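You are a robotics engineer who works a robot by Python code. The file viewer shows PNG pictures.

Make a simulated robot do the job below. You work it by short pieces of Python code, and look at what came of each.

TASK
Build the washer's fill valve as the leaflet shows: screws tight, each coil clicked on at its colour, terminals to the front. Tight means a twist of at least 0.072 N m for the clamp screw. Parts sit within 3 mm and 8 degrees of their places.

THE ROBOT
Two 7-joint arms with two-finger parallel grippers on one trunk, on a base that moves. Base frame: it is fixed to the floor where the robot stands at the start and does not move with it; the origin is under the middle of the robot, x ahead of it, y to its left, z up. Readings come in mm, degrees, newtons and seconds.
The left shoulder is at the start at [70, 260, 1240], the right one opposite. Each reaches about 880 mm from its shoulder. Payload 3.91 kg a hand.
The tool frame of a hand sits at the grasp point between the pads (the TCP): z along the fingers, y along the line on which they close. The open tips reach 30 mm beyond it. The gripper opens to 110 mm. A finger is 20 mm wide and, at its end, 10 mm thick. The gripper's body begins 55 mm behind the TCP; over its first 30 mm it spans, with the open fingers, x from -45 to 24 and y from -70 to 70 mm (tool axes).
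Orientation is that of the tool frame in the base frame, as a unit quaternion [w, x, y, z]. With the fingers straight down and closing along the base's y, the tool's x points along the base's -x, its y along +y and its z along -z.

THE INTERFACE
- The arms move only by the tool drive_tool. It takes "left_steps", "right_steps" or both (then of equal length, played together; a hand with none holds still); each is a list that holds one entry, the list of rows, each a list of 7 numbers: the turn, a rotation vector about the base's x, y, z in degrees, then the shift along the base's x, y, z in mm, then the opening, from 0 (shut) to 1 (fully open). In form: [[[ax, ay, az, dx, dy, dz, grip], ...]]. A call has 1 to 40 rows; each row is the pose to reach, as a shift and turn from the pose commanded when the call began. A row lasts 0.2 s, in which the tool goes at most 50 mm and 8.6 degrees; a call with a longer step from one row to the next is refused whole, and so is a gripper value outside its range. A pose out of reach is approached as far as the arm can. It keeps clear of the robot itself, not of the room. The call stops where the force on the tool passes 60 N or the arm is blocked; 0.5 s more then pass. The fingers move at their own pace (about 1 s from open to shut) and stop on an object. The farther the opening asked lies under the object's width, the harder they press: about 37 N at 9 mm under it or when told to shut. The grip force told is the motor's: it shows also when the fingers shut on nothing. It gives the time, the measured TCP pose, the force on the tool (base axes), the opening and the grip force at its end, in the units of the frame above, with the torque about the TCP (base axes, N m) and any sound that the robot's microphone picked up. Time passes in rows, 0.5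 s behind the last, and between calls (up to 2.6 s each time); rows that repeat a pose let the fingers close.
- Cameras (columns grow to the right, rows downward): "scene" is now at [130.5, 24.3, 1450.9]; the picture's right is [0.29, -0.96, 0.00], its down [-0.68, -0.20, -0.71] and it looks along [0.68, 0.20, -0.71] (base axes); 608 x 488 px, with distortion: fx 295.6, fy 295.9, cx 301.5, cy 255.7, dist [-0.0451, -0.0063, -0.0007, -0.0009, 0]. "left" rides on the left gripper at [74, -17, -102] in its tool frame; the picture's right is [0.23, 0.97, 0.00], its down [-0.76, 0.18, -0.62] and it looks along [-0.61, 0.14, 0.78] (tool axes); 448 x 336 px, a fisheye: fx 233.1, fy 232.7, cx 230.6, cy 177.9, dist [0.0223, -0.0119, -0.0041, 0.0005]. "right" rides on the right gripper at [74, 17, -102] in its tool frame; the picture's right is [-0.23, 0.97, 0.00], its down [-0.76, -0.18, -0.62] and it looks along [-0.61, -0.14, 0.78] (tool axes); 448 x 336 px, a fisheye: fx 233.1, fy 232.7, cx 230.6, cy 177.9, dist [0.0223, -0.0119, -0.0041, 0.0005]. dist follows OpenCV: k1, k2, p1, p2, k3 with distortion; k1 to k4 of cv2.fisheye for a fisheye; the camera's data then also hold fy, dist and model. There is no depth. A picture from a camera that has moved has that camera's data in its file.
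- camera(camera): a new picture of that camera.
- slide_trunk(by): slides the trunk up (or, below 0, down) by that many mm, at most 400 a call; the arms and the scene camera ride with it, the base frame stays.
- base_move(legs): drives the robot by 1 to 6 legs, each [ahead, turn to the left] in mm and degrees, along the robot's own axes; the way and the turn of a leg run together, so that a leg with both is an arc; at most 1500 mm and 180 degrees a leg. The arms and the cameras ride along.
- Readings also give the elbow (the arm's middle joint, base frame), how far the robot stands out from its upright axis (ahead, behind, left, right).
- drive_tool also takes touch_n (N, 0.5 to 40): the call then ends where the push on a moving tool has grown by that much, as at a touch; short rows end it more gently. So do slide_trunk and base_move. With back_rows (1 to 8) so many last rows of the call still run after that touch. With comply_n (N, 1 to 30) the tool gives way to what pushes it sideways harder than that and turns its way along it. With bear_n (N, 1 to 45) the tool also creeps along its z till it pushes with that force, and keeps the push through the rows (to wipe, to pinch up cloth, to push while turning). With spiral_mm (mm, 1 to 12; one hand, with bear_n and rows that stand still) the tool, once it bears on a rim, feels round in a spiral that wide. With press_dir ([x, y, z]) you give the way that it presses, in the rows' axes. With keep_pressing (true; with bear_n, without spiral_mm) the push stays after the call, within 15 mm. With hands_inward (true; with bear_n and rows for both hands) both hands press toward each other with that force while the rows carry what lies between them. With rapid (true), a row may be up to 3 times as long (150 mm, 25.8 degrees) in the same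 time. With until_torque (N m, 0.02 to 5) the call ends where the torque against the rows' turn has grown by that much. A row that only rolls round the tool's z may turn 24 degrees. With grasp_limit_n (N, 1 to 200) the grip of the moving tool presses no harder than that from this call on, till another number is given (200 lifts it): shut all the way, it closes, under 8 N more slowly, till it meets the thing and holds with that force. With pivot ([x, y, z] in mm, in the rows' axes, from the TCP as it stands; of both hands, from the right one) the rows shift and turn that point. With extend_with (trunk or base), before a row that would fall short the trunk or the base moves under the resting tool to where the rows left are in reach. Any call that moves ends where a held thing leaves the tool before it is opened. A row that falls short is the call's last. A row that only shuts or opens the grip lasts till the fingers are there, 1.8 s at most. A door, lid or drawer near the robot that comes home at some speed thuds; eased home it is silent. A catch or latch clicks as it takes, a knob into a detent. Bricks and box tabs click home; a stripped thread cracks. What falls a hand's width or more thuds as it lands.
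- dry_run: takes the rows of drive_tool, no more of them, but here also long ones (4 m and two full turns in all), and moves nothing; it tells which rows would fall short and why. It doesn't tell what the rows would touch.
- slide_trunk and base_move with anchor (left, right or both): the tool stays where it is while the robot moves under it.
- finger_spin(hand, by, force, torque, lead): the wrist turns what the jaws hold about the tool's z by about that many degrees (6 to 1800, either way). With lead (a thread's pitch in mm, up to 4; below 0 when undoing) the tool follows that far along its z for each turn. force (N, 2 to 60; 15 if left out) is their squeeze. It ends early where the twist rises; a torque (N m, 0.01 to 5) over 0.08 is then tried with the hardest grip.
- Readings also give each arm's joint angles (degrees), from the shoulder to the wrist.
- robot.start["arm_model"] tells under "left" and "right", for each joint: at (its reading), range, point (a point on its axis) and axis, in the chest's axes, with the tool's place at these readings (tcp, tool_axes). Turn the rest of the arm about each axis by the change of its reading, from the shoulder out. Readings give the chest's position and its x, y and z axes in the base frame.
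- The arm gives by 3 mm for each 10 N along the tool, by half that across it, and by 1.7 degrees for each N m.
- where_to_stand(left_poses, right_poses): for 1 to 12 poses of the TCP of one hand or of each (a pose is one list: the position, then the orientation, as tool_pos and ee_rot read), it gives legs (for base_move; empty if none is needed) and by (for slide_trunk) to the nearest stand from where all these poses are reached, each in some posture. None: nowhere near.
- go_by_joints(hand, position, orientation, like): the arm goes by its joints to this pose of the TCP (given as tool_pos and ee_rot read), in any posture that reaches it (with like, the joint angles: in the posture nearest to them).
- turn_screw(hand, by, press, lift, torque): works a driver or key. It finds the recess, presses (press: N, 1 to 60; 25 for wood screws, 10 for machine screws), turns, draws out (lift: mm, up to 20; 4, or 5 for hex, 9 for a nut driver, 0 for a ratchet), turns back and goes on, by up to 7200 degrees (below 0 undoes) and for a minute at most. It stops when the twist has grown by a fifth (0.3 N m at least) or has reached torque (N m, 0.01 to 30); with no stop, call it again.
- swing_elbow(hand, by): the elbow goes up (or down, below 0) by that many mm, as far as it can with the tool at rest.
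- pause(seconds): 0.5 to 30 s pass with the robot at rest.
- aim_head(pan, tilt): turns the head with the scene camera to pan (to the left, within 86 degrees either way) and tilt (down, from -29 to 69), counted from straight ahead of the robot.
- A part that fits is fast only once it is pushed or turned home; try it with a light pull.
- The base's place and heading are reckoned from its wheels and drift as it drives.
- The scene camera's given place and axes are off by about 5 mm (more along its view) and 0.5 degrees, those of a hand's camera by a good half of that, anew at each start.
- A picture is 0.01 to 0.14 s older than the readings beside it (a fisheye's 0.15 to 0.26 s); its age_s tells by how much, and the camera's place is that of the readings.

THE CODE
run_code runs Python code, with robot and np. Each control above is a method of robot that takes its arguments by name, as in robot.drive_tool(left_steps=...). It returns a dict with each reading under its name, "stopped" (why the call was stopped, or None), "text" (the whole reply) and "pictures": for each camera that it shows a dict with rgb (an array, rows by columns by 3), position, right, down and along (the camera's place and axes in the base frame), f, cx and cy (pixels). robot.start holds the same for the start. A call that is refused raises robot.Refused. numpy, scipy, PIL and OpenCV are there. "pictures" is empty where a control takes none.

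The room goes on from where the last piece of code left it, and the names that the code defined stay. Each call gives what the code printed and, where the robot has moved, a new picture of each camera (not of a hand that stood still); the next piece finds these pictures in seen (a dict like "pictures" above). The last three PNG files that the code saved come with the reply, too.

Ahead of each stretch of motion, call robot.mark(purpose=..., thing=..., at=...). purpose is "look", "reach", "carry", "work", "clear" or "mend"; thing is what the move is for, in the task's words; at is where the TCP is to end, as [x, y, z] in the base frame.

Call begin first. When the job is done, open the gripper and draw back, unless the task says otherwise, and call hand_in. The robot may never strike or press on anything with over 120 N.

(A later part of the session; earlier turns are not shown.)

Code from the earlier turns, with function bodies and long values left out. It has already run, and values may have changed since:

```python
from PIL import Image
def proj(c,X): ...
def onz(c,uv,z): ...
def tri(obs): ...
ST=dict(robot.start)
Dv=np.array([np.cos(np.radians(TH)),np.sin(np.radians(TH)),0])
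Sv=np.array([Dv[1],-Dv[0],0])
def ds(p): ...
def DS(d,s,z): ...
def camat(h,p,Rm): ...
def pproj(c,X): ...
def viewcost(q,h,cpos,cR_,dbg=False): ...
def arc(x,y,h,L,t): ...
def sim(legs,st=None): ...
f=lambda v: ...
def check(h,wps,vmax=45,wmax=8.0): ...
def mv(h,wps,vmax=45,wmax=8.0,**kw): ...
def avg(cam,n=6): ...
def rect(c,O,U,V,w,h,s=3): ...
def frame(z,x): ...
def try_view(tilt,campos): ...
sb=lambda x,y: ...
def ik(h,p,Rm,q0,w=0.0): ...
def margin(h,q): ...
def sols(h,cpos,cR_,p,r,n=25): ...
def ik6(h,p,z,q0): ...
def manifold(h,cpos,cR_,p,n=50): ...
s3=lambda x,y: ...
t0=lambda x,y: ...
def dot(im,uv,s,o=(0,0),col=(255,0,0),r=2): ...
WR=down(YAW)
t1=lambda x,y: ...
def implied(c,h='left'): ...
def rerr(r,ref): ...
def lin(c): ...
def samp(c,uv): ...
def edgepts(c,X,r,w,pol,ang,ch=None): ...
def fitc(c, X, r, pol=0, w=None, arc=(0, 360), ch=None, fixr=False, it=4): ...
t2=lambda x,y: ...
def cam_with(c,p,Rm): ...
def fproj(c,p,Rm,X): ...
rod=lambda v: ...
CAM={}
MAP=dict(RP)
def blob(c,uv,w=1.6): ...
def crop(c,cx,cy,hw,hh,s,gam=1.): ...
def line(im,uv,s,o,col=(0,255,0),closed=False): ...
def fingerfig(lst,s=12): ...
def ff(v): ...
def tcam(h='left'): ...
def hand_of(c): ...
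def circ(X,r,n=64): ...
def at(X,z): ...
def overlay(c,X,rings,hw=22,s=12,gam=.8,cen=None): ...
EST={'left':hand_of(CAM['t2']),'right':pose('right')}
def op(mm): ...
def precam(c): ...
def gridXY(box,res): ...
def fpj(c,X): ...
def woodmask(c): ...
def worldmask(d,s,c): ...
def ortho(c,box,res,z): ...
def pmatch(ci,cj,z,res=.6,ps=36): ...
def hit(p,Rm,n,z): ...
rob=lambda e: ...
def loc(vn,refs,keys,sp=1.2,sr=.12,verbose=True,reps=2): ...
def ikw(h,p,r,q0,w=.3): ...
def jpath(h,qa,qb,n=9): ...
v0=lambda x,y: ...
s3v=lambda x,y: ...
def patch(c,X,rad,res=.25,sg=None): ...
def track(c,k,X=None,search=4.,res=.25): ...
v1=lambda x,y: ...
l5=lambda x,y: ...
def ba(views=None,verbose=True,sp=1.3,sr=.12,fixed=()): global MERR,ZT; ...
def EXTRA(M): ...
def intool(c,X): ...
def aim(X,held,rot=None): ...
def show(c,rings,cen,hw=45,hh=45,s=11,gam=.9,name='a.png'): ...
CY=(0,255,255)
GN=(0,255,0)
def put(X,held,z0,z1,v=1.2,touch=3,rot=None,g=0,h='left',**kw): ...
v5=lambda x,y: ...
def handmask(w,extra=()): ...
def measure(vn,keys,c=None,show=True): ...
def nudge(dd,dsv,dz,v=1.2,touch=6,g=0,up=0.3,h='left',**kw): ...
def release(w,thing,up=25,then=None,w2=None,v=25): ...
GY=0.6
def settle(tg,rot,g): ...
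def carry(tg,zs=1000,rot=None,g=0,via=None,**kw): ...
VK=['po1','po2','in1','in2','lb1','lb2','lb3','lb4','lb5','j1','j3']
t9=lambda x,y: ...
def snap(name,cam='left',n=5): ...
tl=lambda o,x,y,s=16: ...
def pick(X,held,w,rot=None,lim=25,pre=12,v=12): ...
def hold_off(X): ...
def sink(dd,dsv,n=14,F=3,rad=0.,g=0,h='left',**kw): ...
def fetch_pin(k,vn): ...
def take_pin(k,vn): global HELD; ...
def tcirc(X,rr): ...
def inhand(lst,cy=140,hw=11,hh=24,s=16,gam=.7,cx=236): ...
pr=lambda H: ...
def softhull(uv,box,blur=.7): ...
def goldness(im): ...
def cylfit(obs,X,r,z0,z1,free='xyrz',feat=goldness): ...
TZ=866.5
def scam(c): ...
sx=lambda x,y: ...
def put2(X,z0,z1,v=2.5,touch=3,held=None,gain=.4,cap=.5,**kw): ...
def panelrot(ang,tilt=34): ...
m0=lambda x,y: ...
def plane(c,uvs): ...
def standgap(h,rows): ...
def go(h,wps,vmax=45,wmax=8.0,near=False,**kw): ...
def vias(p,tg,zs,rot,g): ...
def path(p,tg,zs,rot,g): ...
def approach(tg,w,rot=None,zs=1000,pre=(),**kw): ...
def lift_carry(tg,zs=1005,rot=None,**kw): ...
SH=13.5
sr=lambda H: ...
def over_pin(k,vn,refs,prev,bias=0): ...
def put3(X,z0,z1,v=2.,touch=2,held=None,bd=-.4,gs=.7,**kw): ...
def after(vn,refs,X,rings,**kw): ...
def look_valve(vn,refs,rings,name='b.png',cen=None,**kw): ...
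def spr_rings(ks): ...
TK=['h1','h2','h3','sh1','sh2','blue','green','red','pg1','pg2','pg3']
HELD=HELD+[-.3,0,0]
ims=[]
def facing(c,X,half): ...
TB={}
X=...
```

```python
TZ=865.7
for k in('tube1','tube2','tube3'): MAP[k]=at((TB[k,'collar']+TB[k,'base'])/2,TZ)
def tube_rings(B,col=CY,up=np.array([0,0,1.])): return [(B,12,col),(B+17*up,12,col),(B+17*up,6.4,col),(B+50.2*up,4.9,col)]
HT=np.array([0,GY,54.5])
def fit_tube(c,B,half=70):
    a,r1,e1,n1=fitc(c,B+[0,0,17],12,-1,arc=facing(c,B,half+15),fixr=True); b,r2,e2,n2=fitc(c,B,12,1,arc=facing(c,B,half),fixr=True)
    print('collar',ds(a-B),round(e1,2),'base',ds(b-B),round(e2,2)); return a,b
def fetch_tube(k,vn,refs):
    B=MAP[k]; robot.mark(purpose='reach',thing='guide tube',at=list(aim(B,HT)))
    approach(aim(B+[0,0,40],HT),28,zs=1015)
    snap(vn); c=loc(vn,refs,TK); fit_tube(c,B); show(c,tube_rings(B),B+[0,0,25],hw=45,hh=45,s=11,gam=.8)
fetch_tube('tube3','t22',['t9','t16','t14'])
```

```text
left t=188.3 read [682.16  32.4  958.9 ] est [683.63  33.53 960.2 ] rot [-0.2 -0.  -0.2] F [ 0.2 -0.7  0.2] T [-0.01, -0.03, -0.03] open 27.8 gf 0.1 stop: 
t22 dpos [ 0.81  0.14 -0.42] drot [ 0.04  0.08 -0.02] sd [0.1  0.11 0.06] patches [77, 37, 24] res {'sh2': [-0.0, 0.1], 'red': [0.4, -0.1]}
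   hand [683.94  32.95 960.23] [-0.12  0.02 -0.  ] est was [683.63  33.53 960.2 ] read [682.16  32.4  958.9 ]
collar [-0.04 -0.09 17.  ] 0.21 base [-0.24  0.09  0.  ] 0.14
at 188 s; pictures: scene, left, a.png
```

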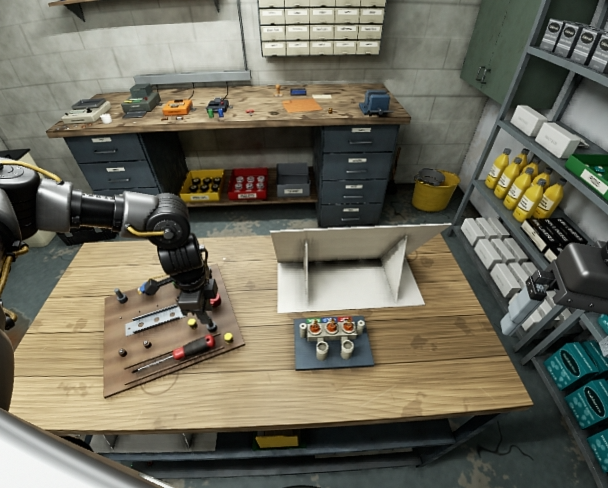

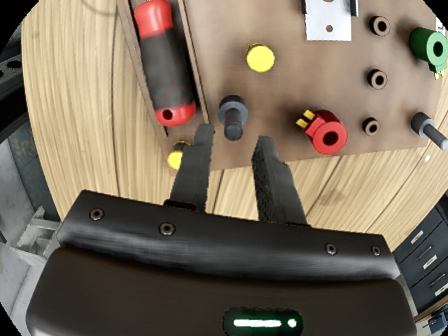

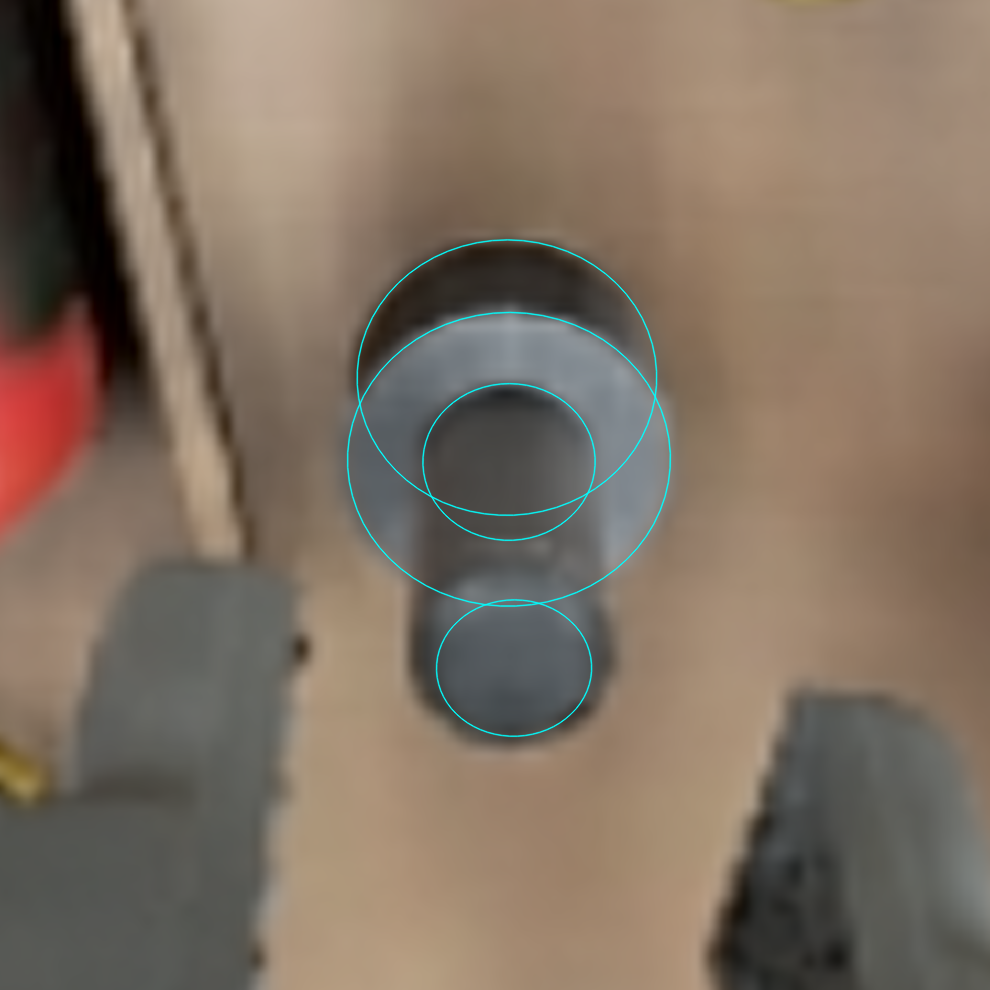

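```python
trg=lambda H:[(H,12),(H-[0,0,17],12),(H-[0,0,50.2],4.9)]
def take_tube(k,vn,refs):
    global HELD
    B=MAP[k]; pick(B,HT,24,lim=35,pre=22,v=14)
    snap(vn); c=loc(vn,refs,TK); b=intool(c,B); print('before grip',b); HELD=np.array([b[0],.55,b[2]]); assert 10<ST['left_opening']<14
def over_seat(i,vn,refs,prev,bias=0):
    global HELD
    X=MAP['ch%d'%i]; S=MAP['p%d'%i]+[0,0,14.3]; robot.mark(purpose='carry',thing='guide tube',at=list(aim(X-[0,0,3],HELD)))
    lift_carry(aim(at(X,S[2]+12)+bias*Sv,HELD),zs=1030)
    snap(vn); c=loc(vn,refs,VK); p,r_=EST['left']; B=p+r_.apply(HELD); up=-r_.apply([0,0,1])
    a,r1,e1,n1=fitc(c,B+17*up,12,0,arc=(235,325),fixr=True,w=1.1,it=3); b,r2,e2,n2=fitc(c,B,12,0,arc=(225,330),fixr=True,w=1.1,it=3)
    print('held',HELD,'collar',intool(c,a),round(e1,2),'base',intool(c,b),round(e2,2)); hold_off(X)
    show(c,tube_rings(B,up=up)[:2]+[(S,3.5,GN),(MAP['p%d'%i],3.5,GN),(X,13.2,GN)],S,hw=26,hh=36,s=14,gam=.8,name='b.png')
    inhand([(prev,trg(HELD)),(vn,trg(HELD))],cy=140,hw=18,hh=36,s=13,gam=.6)
take_tube('tube3','t23',['t22','t16'])
over_seat(3,'v34',['v13','v33'],'t23',bias=-.9)
```

```text
left t=191.2 read [682.86  33.79 920.7 ] est [683.63  33.53 920.2 ] rot [-0.2 -0.  -0.2] F [-0.3 -0.9  0.3] T [-0.01, 0.01, 0.01] open 12.2 gf 36.7 stop: 
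t23 dpos [-1.74 -1.56 -1.55] drot [-0.02  0.06 -0.06] sd [0.08 0.08 0.06] patches [70, 27] res {'sh2': [-0.0, 0.2], 'red': [0.4, -0.1]}
   hand [682.44  32.4  919.15] [-0.1  -0.07 -0.02] est was [683.63  33.53 920.2 ] read [682.86  33.79 920.7 ]
before grip [-1.04  1.86 53.45]
left t=195.6 read [ 649.61  385.62 1006.2 ] est [ 648.68  385.55 1005.84] rot [-0.2 -0.  -0.2] F [-0.5 -0.1 -0.3] T [0.0, -0.03, -0.01] open 12.1 gf 37.7 stop: 
v34 dpos [0.21 0.1  0.53] drot [-0.12 -0.08 -0.  ] sd [0.29 0.19 0.15] patches [31, 46] res {'in2': [-0.0, -0.2], 'lb1': [0.0, -0.0], 'lb2': [-0.2, 0.1], 'lb3': [-0.0, -0.0], 'lb4': [-0.0, 0.0], 'j3': [0.4, -0.1]}
   hand [ 650.1   386.82 1007.38] [-0.22 -0.09  0.03] est was [ 648.68  385.55 1005.84] read [ 649.61  385.62 1006.2 ]
held [-1.04  0.55 53.45] collar [-1.19  0.71 36.45] 0.18 base [-1.06  0.41 53.45] 0.19
offset [ 1.34  0.58 50.14]
at 196 s; pictures: scene, left, b.png, a.png
```

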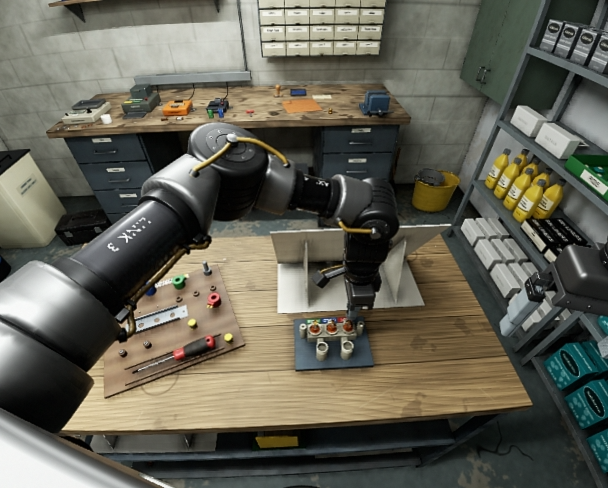

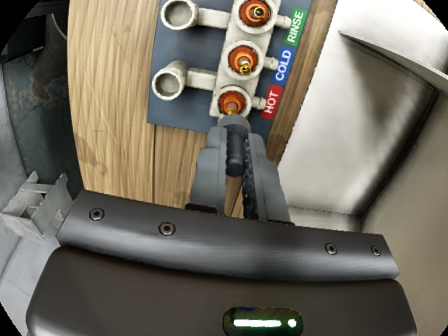

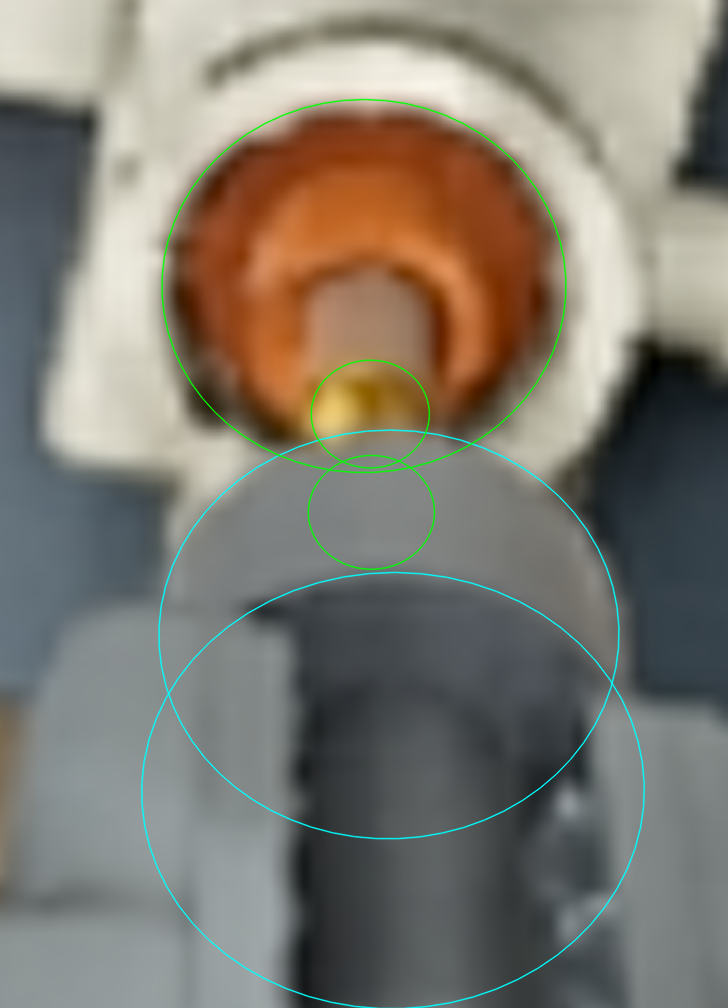

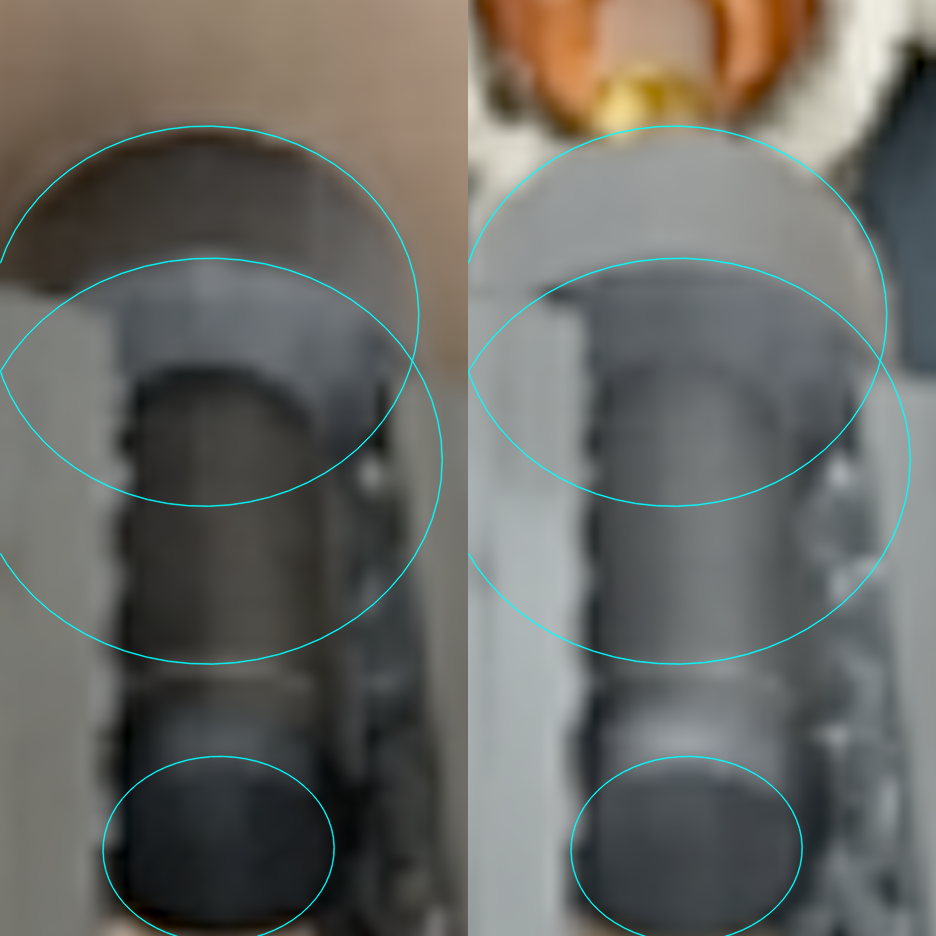

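```python
def put4(X,z0,z1,v=3.,touch=2.5,held=None,gain=.25,cap=.4,extra=(0,0),**kw):
    held=HELD if held is None else held; p,r_=EST['left']; off=(p+r_.apply(held)-X)*[1,1,0]; n=np.linalg.norm(off)
    keep=off/n*min(gain*n,cap)+extra[0]*Dv+extra[1]*Sv; print('correct by',ds(keep-off)[:2])
    return go('left',[(aim(X+keep+[0,0,z0],held,r_),r_,0),(aim(X+keep+[0,0,z1],held,r_),r_,0)],vmax=v,touch_n=touch,**kw)
X=MAP['ch3']
r=put4(X,42,-7,v=3.5,extra=(-.15,-.1))
after('v35',['v21','v34'],X,lambda B:tube_rings(B)[:2]+[(X,13.2,GN)],hw=32,hh=36,s=13);
```

```text
correct by [-1.15 -0.54]
left t=199.0 read [647.92 385.75 964.6 ] est [647.92 385.75 964.6 ] rot [-0.2 -0.  -0.2] F [ 0.2  0.4 -0.1] T [0.03, -0.03, 0.0] open 12.1 gf 37.2 stop: stopped in row 14 (left hand): the force on the tool changed by as much as 
v35 dpos [-0.18  0.21 -1.19] drot [-0.01 -0.04  0.09] sd [0.23 0.14 0.12] patches [36, 36] res {'in2': [-0.1, -0.2], 'lb1': [0.0, 0.0], 'lb2': [-0.2, 0.1], 'lb3': [0.1, -0.1], 'lb4': [0.1, 0.0], 'j3': [-0.2, -0.2]}
   hand [648.34 386.18 965.37] [-0.16 -0.14 -0.  ] est was [647.92 385.75 964.6 ] read [647.92 385.75 964.6 ]
offset [-0.47 -0.12  8.13]
at 199 s; pictures: scene, left, a.png
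```

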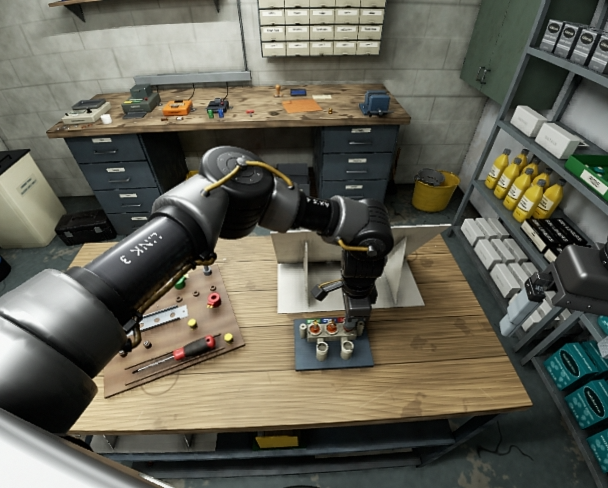

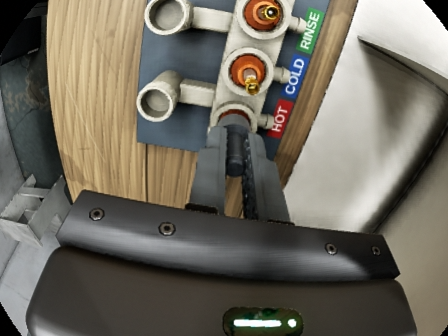

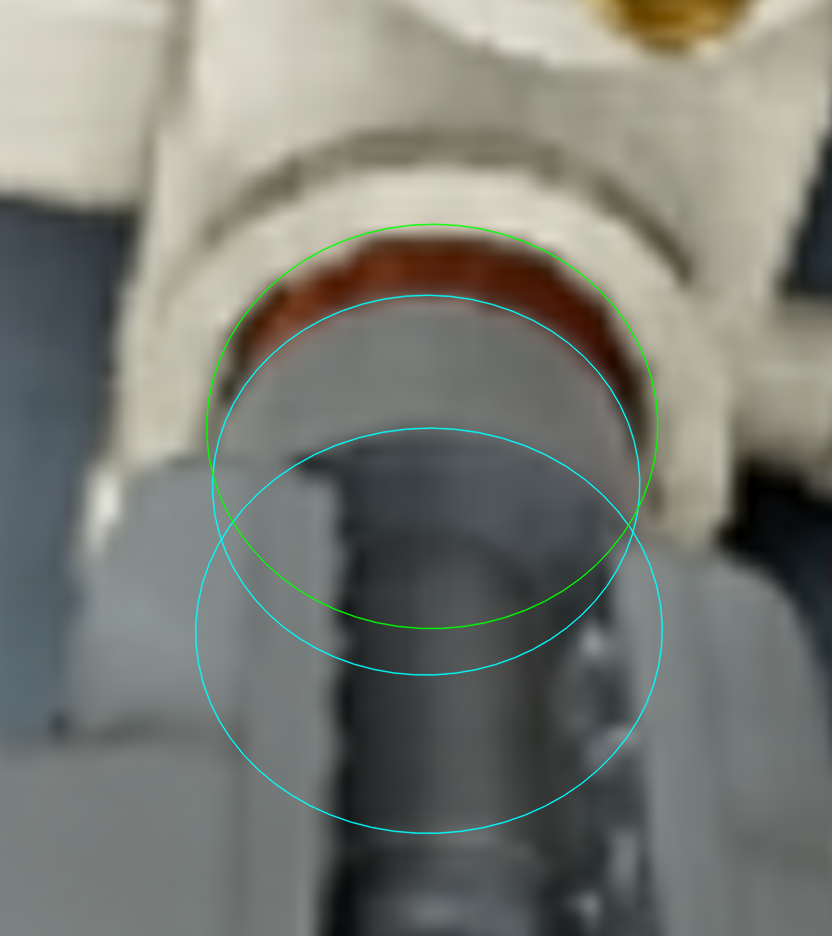

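```python
r=sink(.55,-.05,n=14,F=3)
after('v36',['v21','v34'],X,lambda B:tube_rings(B)[:2]+[(X,13.2,GN)],hw=32,hh=36,s=13);
```

```text
sink t=202.0 [648.63 384.86 954.4 ] F [0.1 1.3 3.8] open 12.1 None
v36 dpos [-0.57  0.94 -0.28] drot [-0.17 -0.07 -0.03] sd [0.21 0.13 0.11] patches [35, 35] res {'in2': [-0.2, -0.2], 'lb1': [0.0, 0.0], 'lb2': [-0.3, 0.1], 'lb3': [0.1, -0.1], 'lb4': [0.1, 0.0], 'j3': [-0.2, -0.0]}
   hand [648.88 386.44 954.3 ] [-0.24 -0.06 -0.02] est was [648.63 384.86 954.4 ] read [648.63 384.86 954.4 ]
offset [ 0.15  0.22 -2.93]
at 202 s; pictures: scene, left, a.png
```

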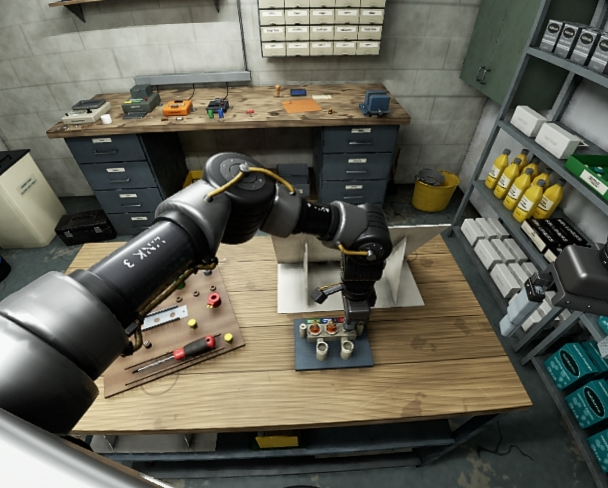

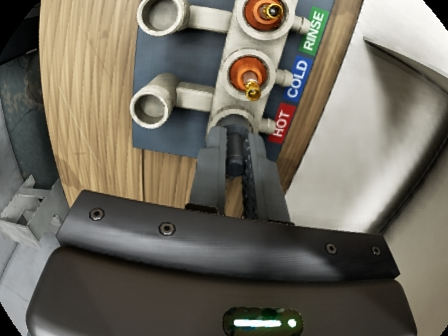

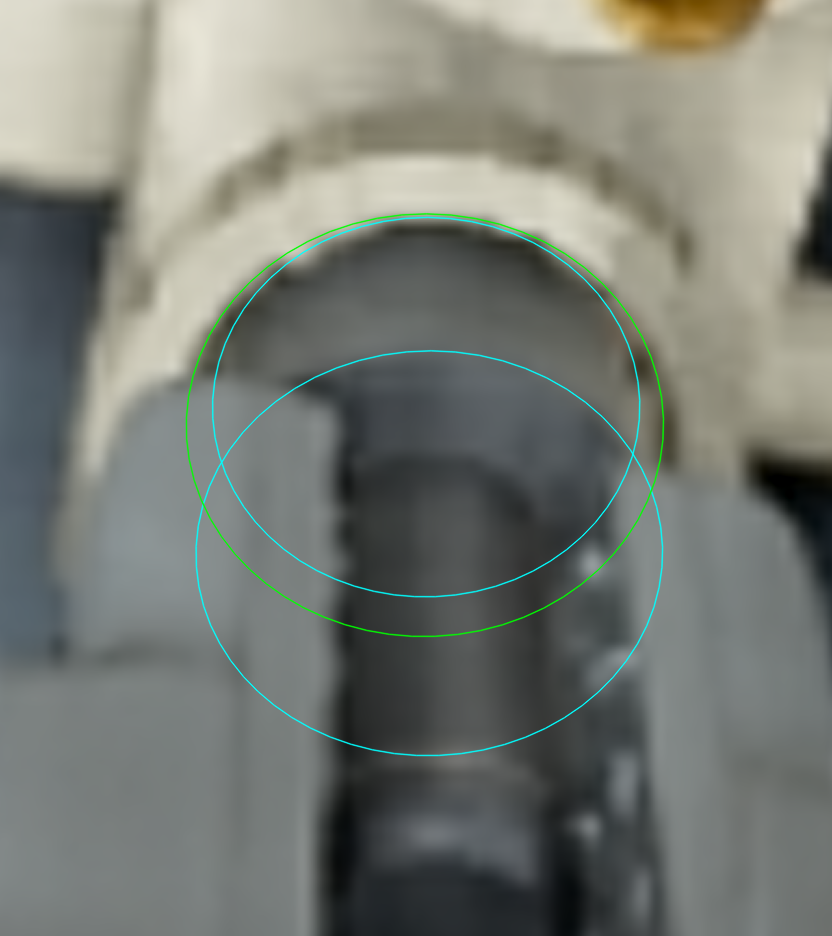

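```python
release(26,'guide tube',up=48)
B3=MAP['ch3']-[0,0,2.93]
look_valve('v37',['v13','v21','v33'],tube_rings(B3),cen=MAP['ch3']+[0,0,20],hw=40,hh=50,s=10);
```

```text
left t=203.8 read [649.09 385.82 999.8 ] est [ 648.88  386.44 1002.3 ] rot [ 0.3 -0.  -0.1] F [-0.2  0.2 -0.7] T [0.0, 0.01, 0.0] open 25.8 gf 0.1 stop:
at 204 s; pictures: scene, left, b.png
```

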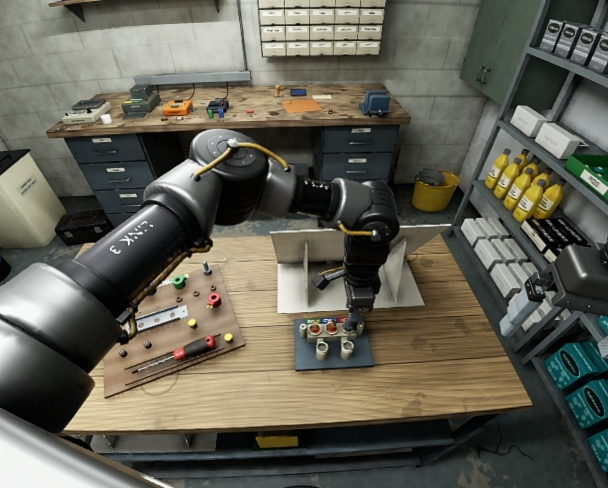

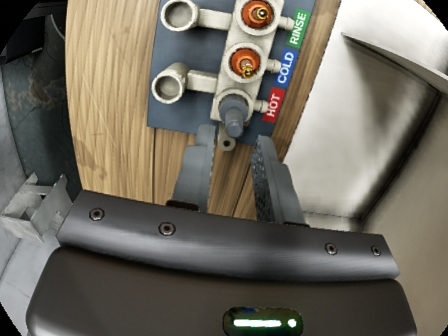

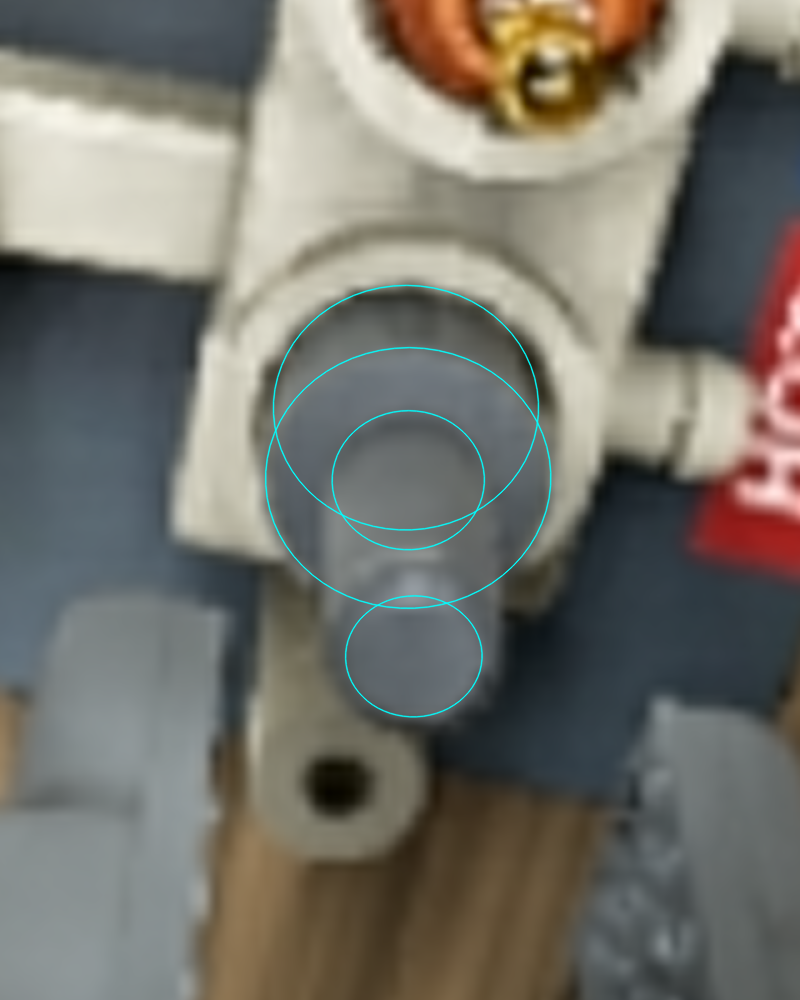

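```python
B=MAP['tube2']; robot.mark(purpose='reach',thing='guide tube',at=list(aim(B,HT)))
p=EST['left'][0]
approach(aim(B+[0,0,40],HT),28,zs=1020,pre=[(at(p,1020)-30*Sv,WR,op(28))])
snap('t24'); c=loc('t24',['t14','t18','t9'],TK); fit_tube(c,B); show(c,tube_rings(B),B+[0,0,25],hw=45,hh=45,s=11,gam=.8);
```

```text
left t=207.9 read [884.57 -14.81 958.9 ] est [885.53 -13.85 960.2 ] rot [ 0.3  0.2 -0.1] F [0.8 0.1 0. ] T [0.0, 0.04, -0.04] open 28.1 gf 0.0 stop: 
t24 dpos [-1.02 -2.4   2.54] drot [-0.03  0.09 -0.06] sd [0.11 0.1  0.08] patches [38, 41, 47] res {'h3': [0.1, 0.1], 'sh2': [-0.1, 0.1], 'red': [0.1, -0.2]}
   hand [885.98 -16.12 960.66] [ 0.19  0.19 -0.06] est was [885.53 -13.85 960.2 ] read [884.57 -14.81 958.9 ]
collar [-0.04 -0.28 17.  ] 0.15 base [ 0.02 -0.05  0.  ] 0.12
at 208 s; pictures: scene, left, a.png
```

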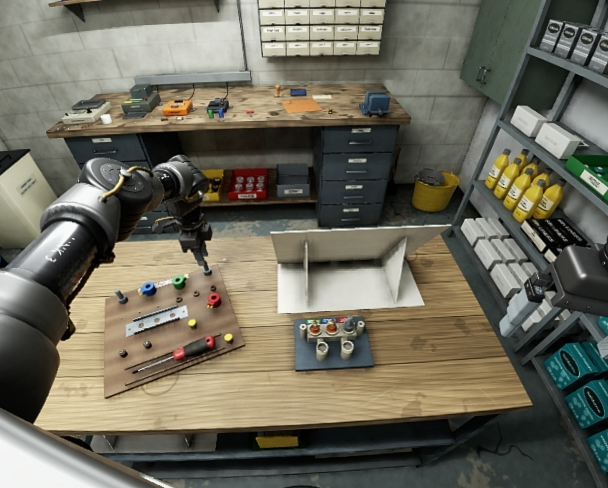

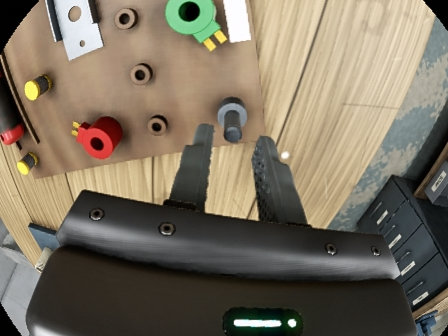

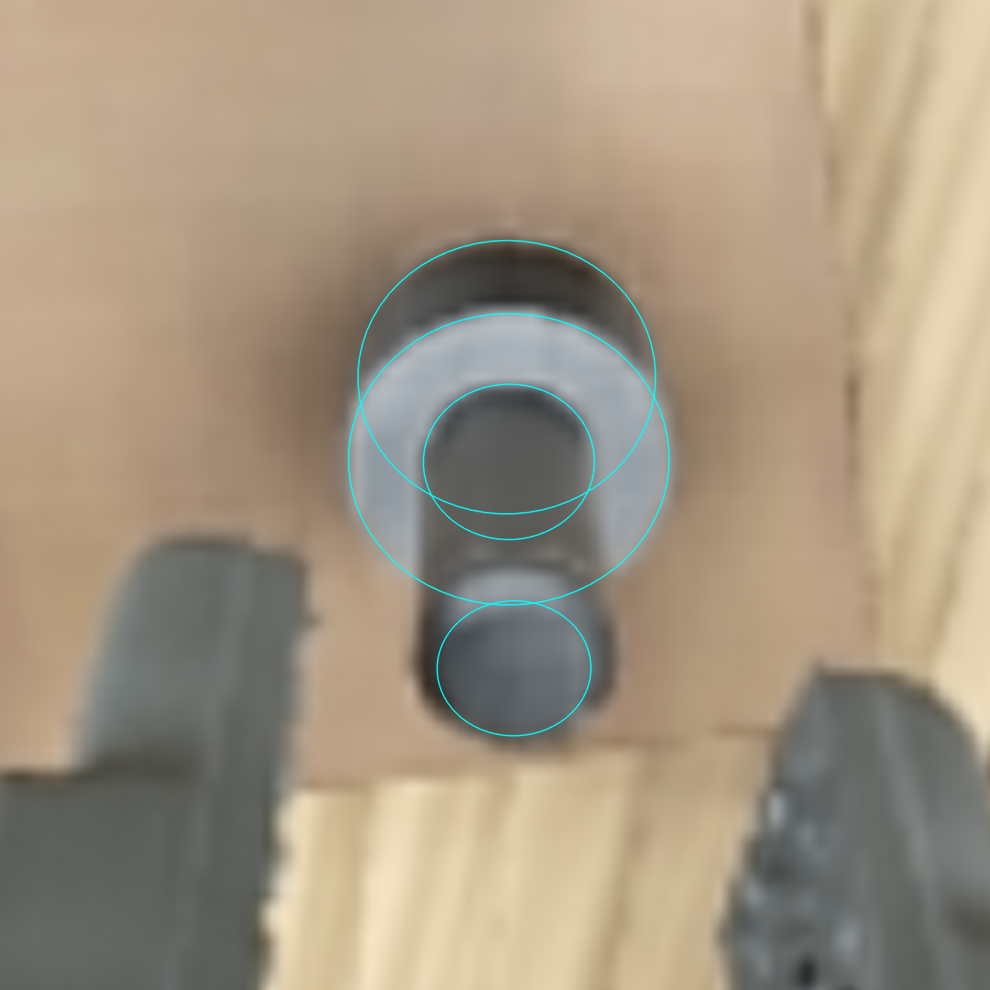

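```python
take_tube('tube2','t25',['t14','t18','t9','t24'])
over_seat(2,'v38',['v10','v18','v11'],'t25')
```

```text
left t=209.9 read [884.53 -12.97 917.2 ] est [885.53 -13.85 920.2 ] rot [ 0.2  0.1 -0.1] F [-0.3 -0.5  0.8] T [-0.01, 0.01, -0.02] open 12.3 gf 36.8 stop: 
t25 dpos [ 0.05 -0.69  0.05] drot [ 0.06  0.05 -0.01] sd [0.08 0.09 0.08] patches [35, 36, 40, 38] res {'sh2': [-0.2, 0.1], 'red': [-0.1, -0.4]}
   hand [885.51 -12.91 918.57] [ 0.17  0.12 -0.08] est was [885.53 -13.85 920.2 ] read [884.53 -12.97 917.2 ]
before grip [ 0.79  0.52 52.87]
left t=214.9 read [ 647.85  345.05 1003.8 ] est [ 648.52  346.21 1005.26] rot [-0.1 -0.2 -0.2] F [-0.1 -0.   0.1] T [0.0, 0.02, 0.01] open 12.3 gf 37.2 stop: 
v38 dpos [-1.04 -0.11  0.41] drot [-0.1   0.07 -0.02] sd [0.22 0.18 0.15] patches [30, 35, 27] res {'po1': [0.1, -0.1], 'in1': [-0.2, -0.2], 'in2': [0.2, 0.0], 'lb1': [0.0, -0.0], 'lb2': [-0.0, 0.2], 'lb3': [-0.0, 0.0], 'lb5': [-0.1, 0.0], 'j3': [0.2, 0.1]}
   hand [ 647.53  346.11 1005.8 ] [-0.35 -0.17  0.01] est was [ 648.52  346.21 1005.26] read [ 647.85  345.05 1003.8 ]
held [ 0.79  0.55 52.87] collar [ 0.86  0.45 35.87] 0.19 base [ 0.92  0.45 52.87] 0.18
offset [-1.15  0.21 49.14]
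at 215 s; pictures: scene, left, b.png, a.png
```

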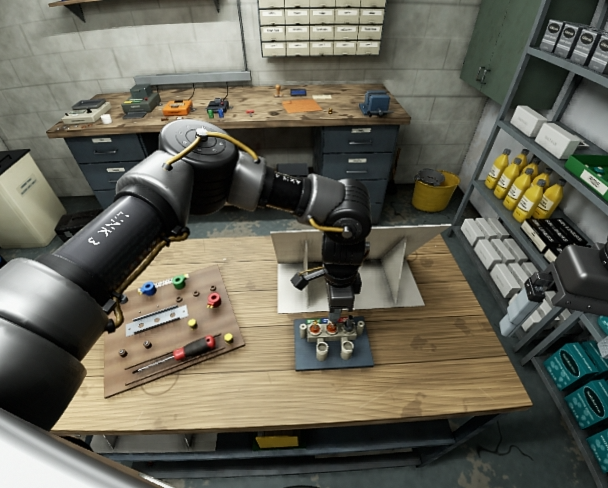

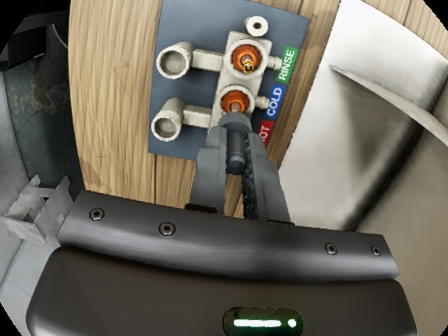

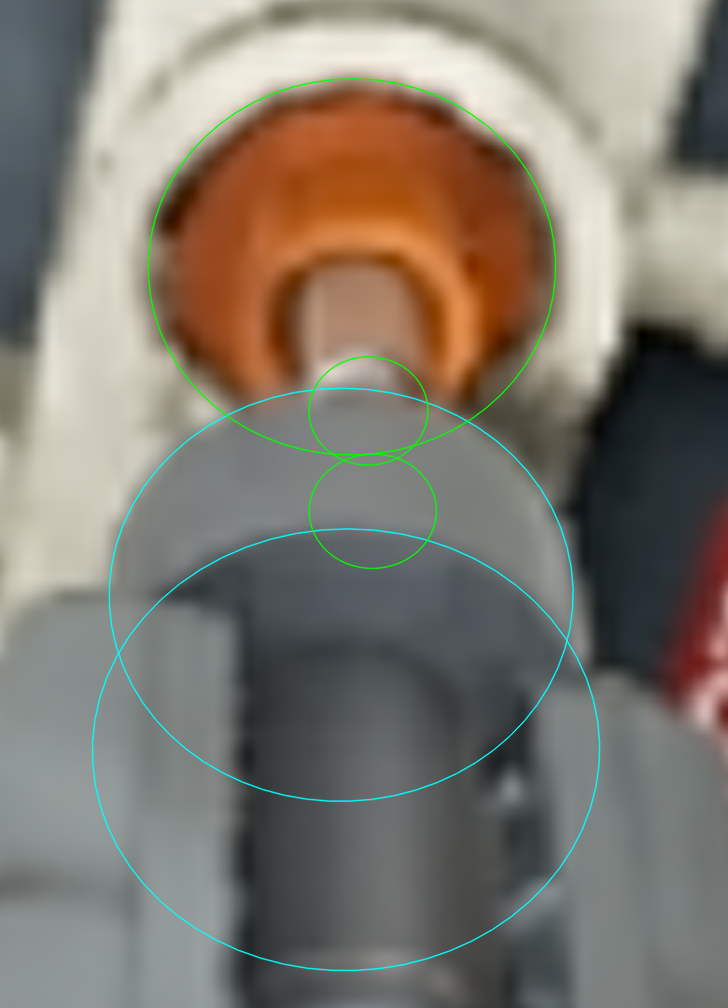

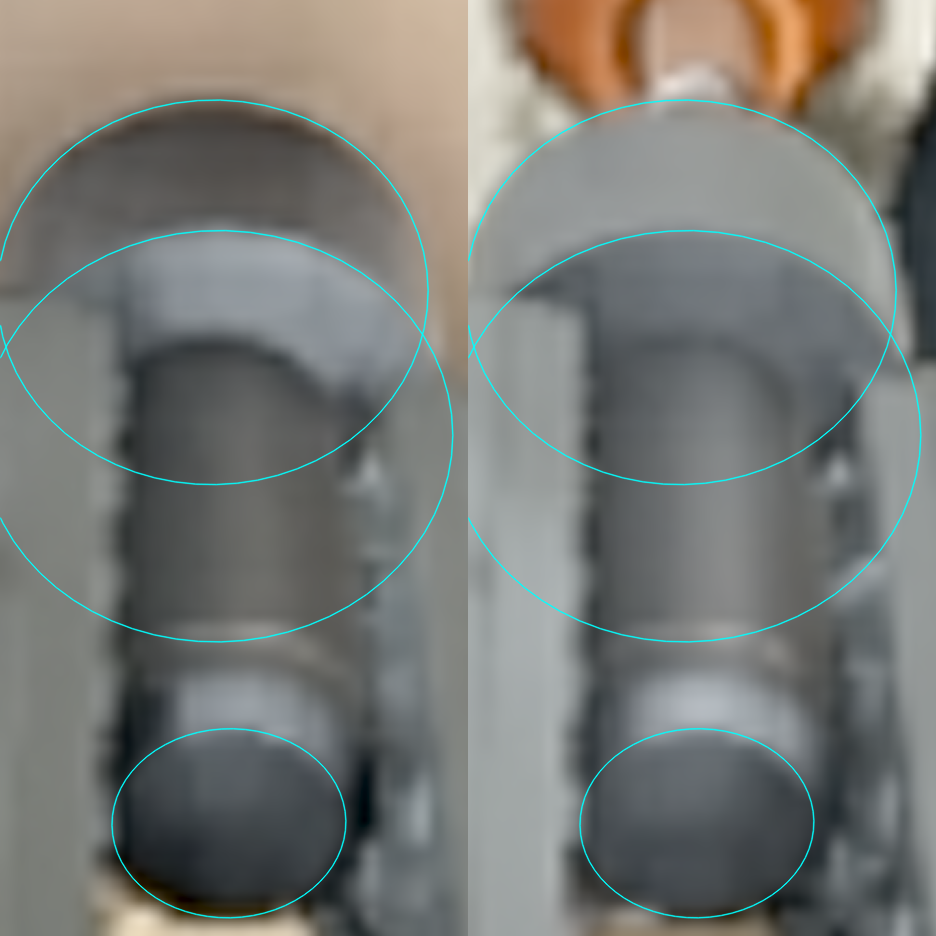

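```python
put4(MAP['ch2'],42,-7,v=3.5,extra=(.15,.1))
Xh=after('v39',['v10','v18','v11','v38'],MAP['ch2'],lambda X:tube_rings(X)[:2]+[(MAP['ch2'],13.2,GN)])
```

```text
correct by [ 1.01 -0.06]
left t=218.8 read [648.91 346.6  955.7 ] est [648.91 346.6  955.7 ] rot [-0.1 -0.2 -0.2] F [ 0.6  0.2 -0.6] T [-0.01, 0.04, 0.02] open 12.3 gf 37.1 stop: stopped in row 17 (left hand): the force on the tool changed by as much as 
v39 dpos [-0.82  0.24  0.1 ] drot [-0.05  0.09  0.06] sd [0.13 0.1  0.1 ] patches [28, 28, 27, 28] res {'po1': [0.2, -0.1], 'in1': [-0.2, -0.2], 'in2': [0.3, 0.1], 'lb1': [-0.1, 0.0], 'lb2': [0.0, 0.2], 'lb3': [-0.1, 0.0], 'lb5': [-0.1, 0.0], 'j3': [-0.2, 0.2]}
   hand [648.99 346.73 956.23] [-0.22 -0.16  0.03] est was [648.91 346.6  955.7 ] read [648.91 346.6  955.7 ]
offset [ 0.32  0.72 -0.43]
at 219 s; pictures: scene, left, a.png
```

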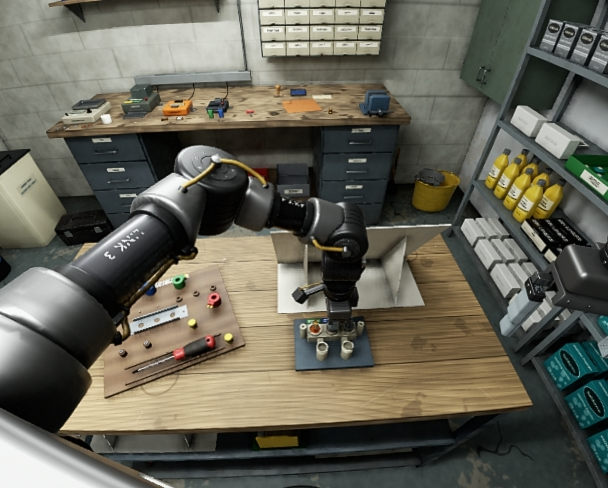

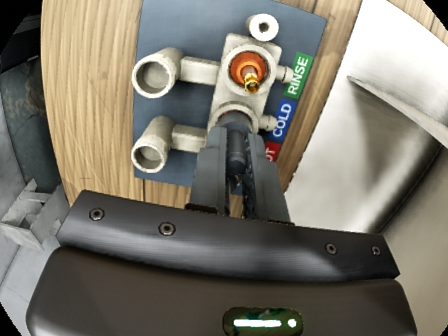

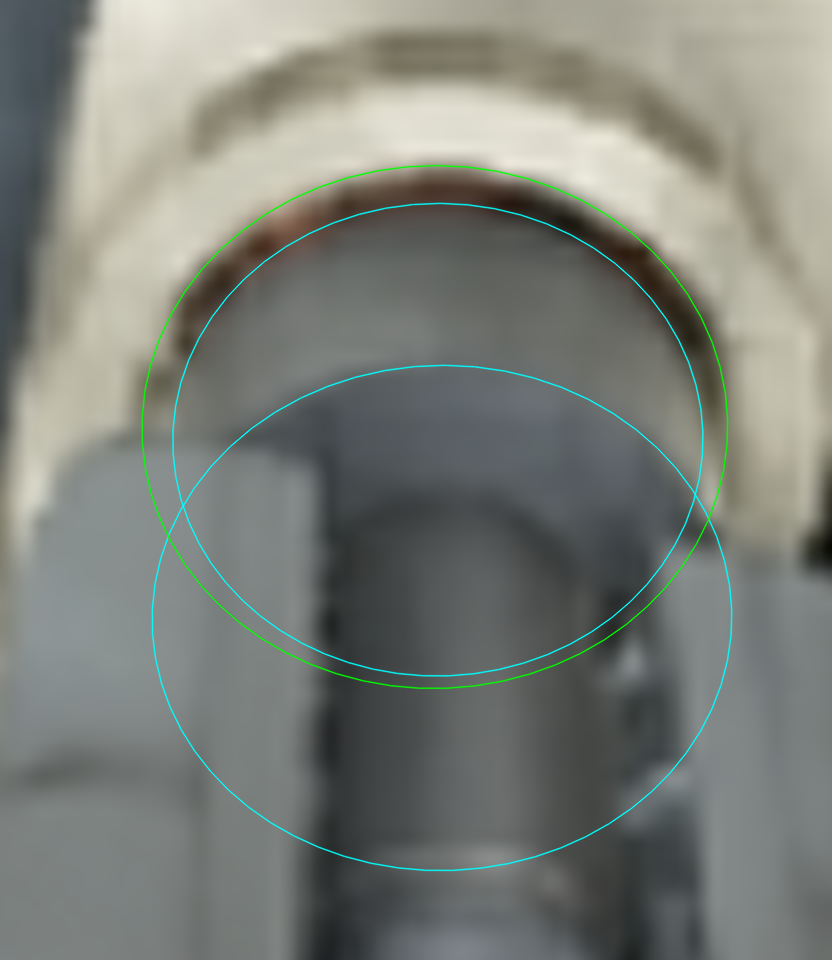

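```python
robot.mark(purpose='work',thing='guide tube',at=list(aim(MAP['ch2']-[0,0,2.9],HELD)))
sink(-.25,-.6,n=7,F=3.5)
Xh=after('v40',['v10','v18','v11','v38','v39'],MAP['ch2'],lambda X:tube_rings(X)[:2]+[(MAP['ch2'],13.2,GN)])
```

```text
sink t=220.3 [648.59 346.35 953.  ] F [ 0.1 -0.2  3.1] open 12.3 None
v40 dpos [ 0.3  -0.38 -0.17] drot [-0.11  0.06 -0.01] sd [0.13 0.1  0.1 ] patches [27, 28, 27, 28, 28] res {'po1': [0.2, -0.2], 'in1': [-0.2, -0.1], 'in2': [0.3, 0.1], 'lb1': [-0.1, 0.0], 'lb2': [-0.0, 0.2], 'lb3': [-0.1, 0.1], 'lb5': [-0.1, -0.0], 'j3': [-0.2, 0.4]}
   hand [648.73 346.05 953.74] [-0.18 -0.09  0.05] est was [648.59 346.35 953.  ] read [648.59 346.35 953.  ]
offset [ 0.13  0.   -2.93]
at 220 s; pictures: scene, a.png
```

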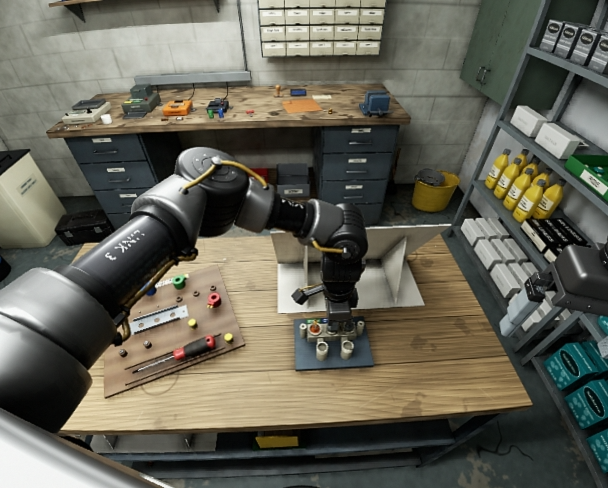

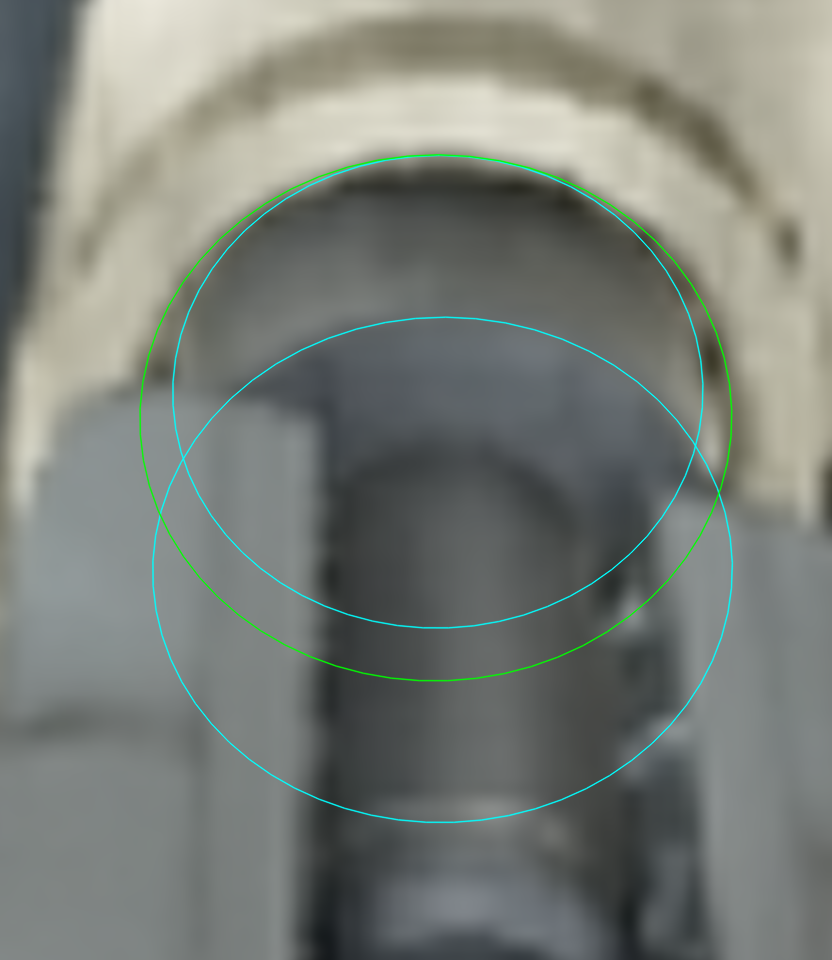

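```python
release(26,'guide tube',up=48)
look_valve('v41',['v10','v18','v11'],tube_rings(MAP['ch2']-[0,0,2.93])+tube_rings(B3),cen=MAP['ch2']+[0,0,20],hw=40,hh=55,s=9);
B=MAP['tube1']; robot.mark(purpose='reach',thing='guide tube',at=list(aim(B,HT)))
p=EST['left'][0]
approach(aim(B+[0,0,40],HT),28,zs=1020,pre=[(at(p,1020)-30*Sv,WR,op(28))])
snap('t26'); c=loc('t26',['t5','t7','t8'],TK); fit_tube(c,B); show(c,tube_rings(B),B+[0,0,25],hw=45,hh=45,s=11,gam=.8);
```

```text
left t=221.9 read [649.41 344.96 999.4 ] est [ 648.73  346.05 1001.74] rot [ 0.   0.  -0.1] F [ 0.4 -0.4  0. ] T [-0.03, 0.02, 0.02] open 26.1 gf 0.2 stop: 
left t=226.2 read [ 788.15 -244.72  957.7 ] est [ 787.59 -244.12  960.2 ] rot [ 0.4  0.  -0.2] F [ 0.3 -0.4  0.8] T [0.03, 0.01, 0.03] open 28.3 gf 0.0 stop: 
t26 dpos [ 0.62 -0.11  1.53] drot [0.04 0.08 0.06] sd [0.06 0.12 0.02] patches [67, 91, 72] res {'h1': [-0.0, 0.1], 'sh1': [-0.0, -0.1], 'pg1': [0.5, -0.1]}
   hand [ 788.36 -245.16  960.36] [ 0.41 -0.13 -0.05] est was [ 787.59 -244.12  960.2 ] read [ 788.15 -244.72  957.7 ]
collar [ 0.32 -0.29 17.  ] 0.14 base [ 0.24 -0.14  0.  ] 0.13
at 226 s; pictures: scene, left, b.png, a.png
```

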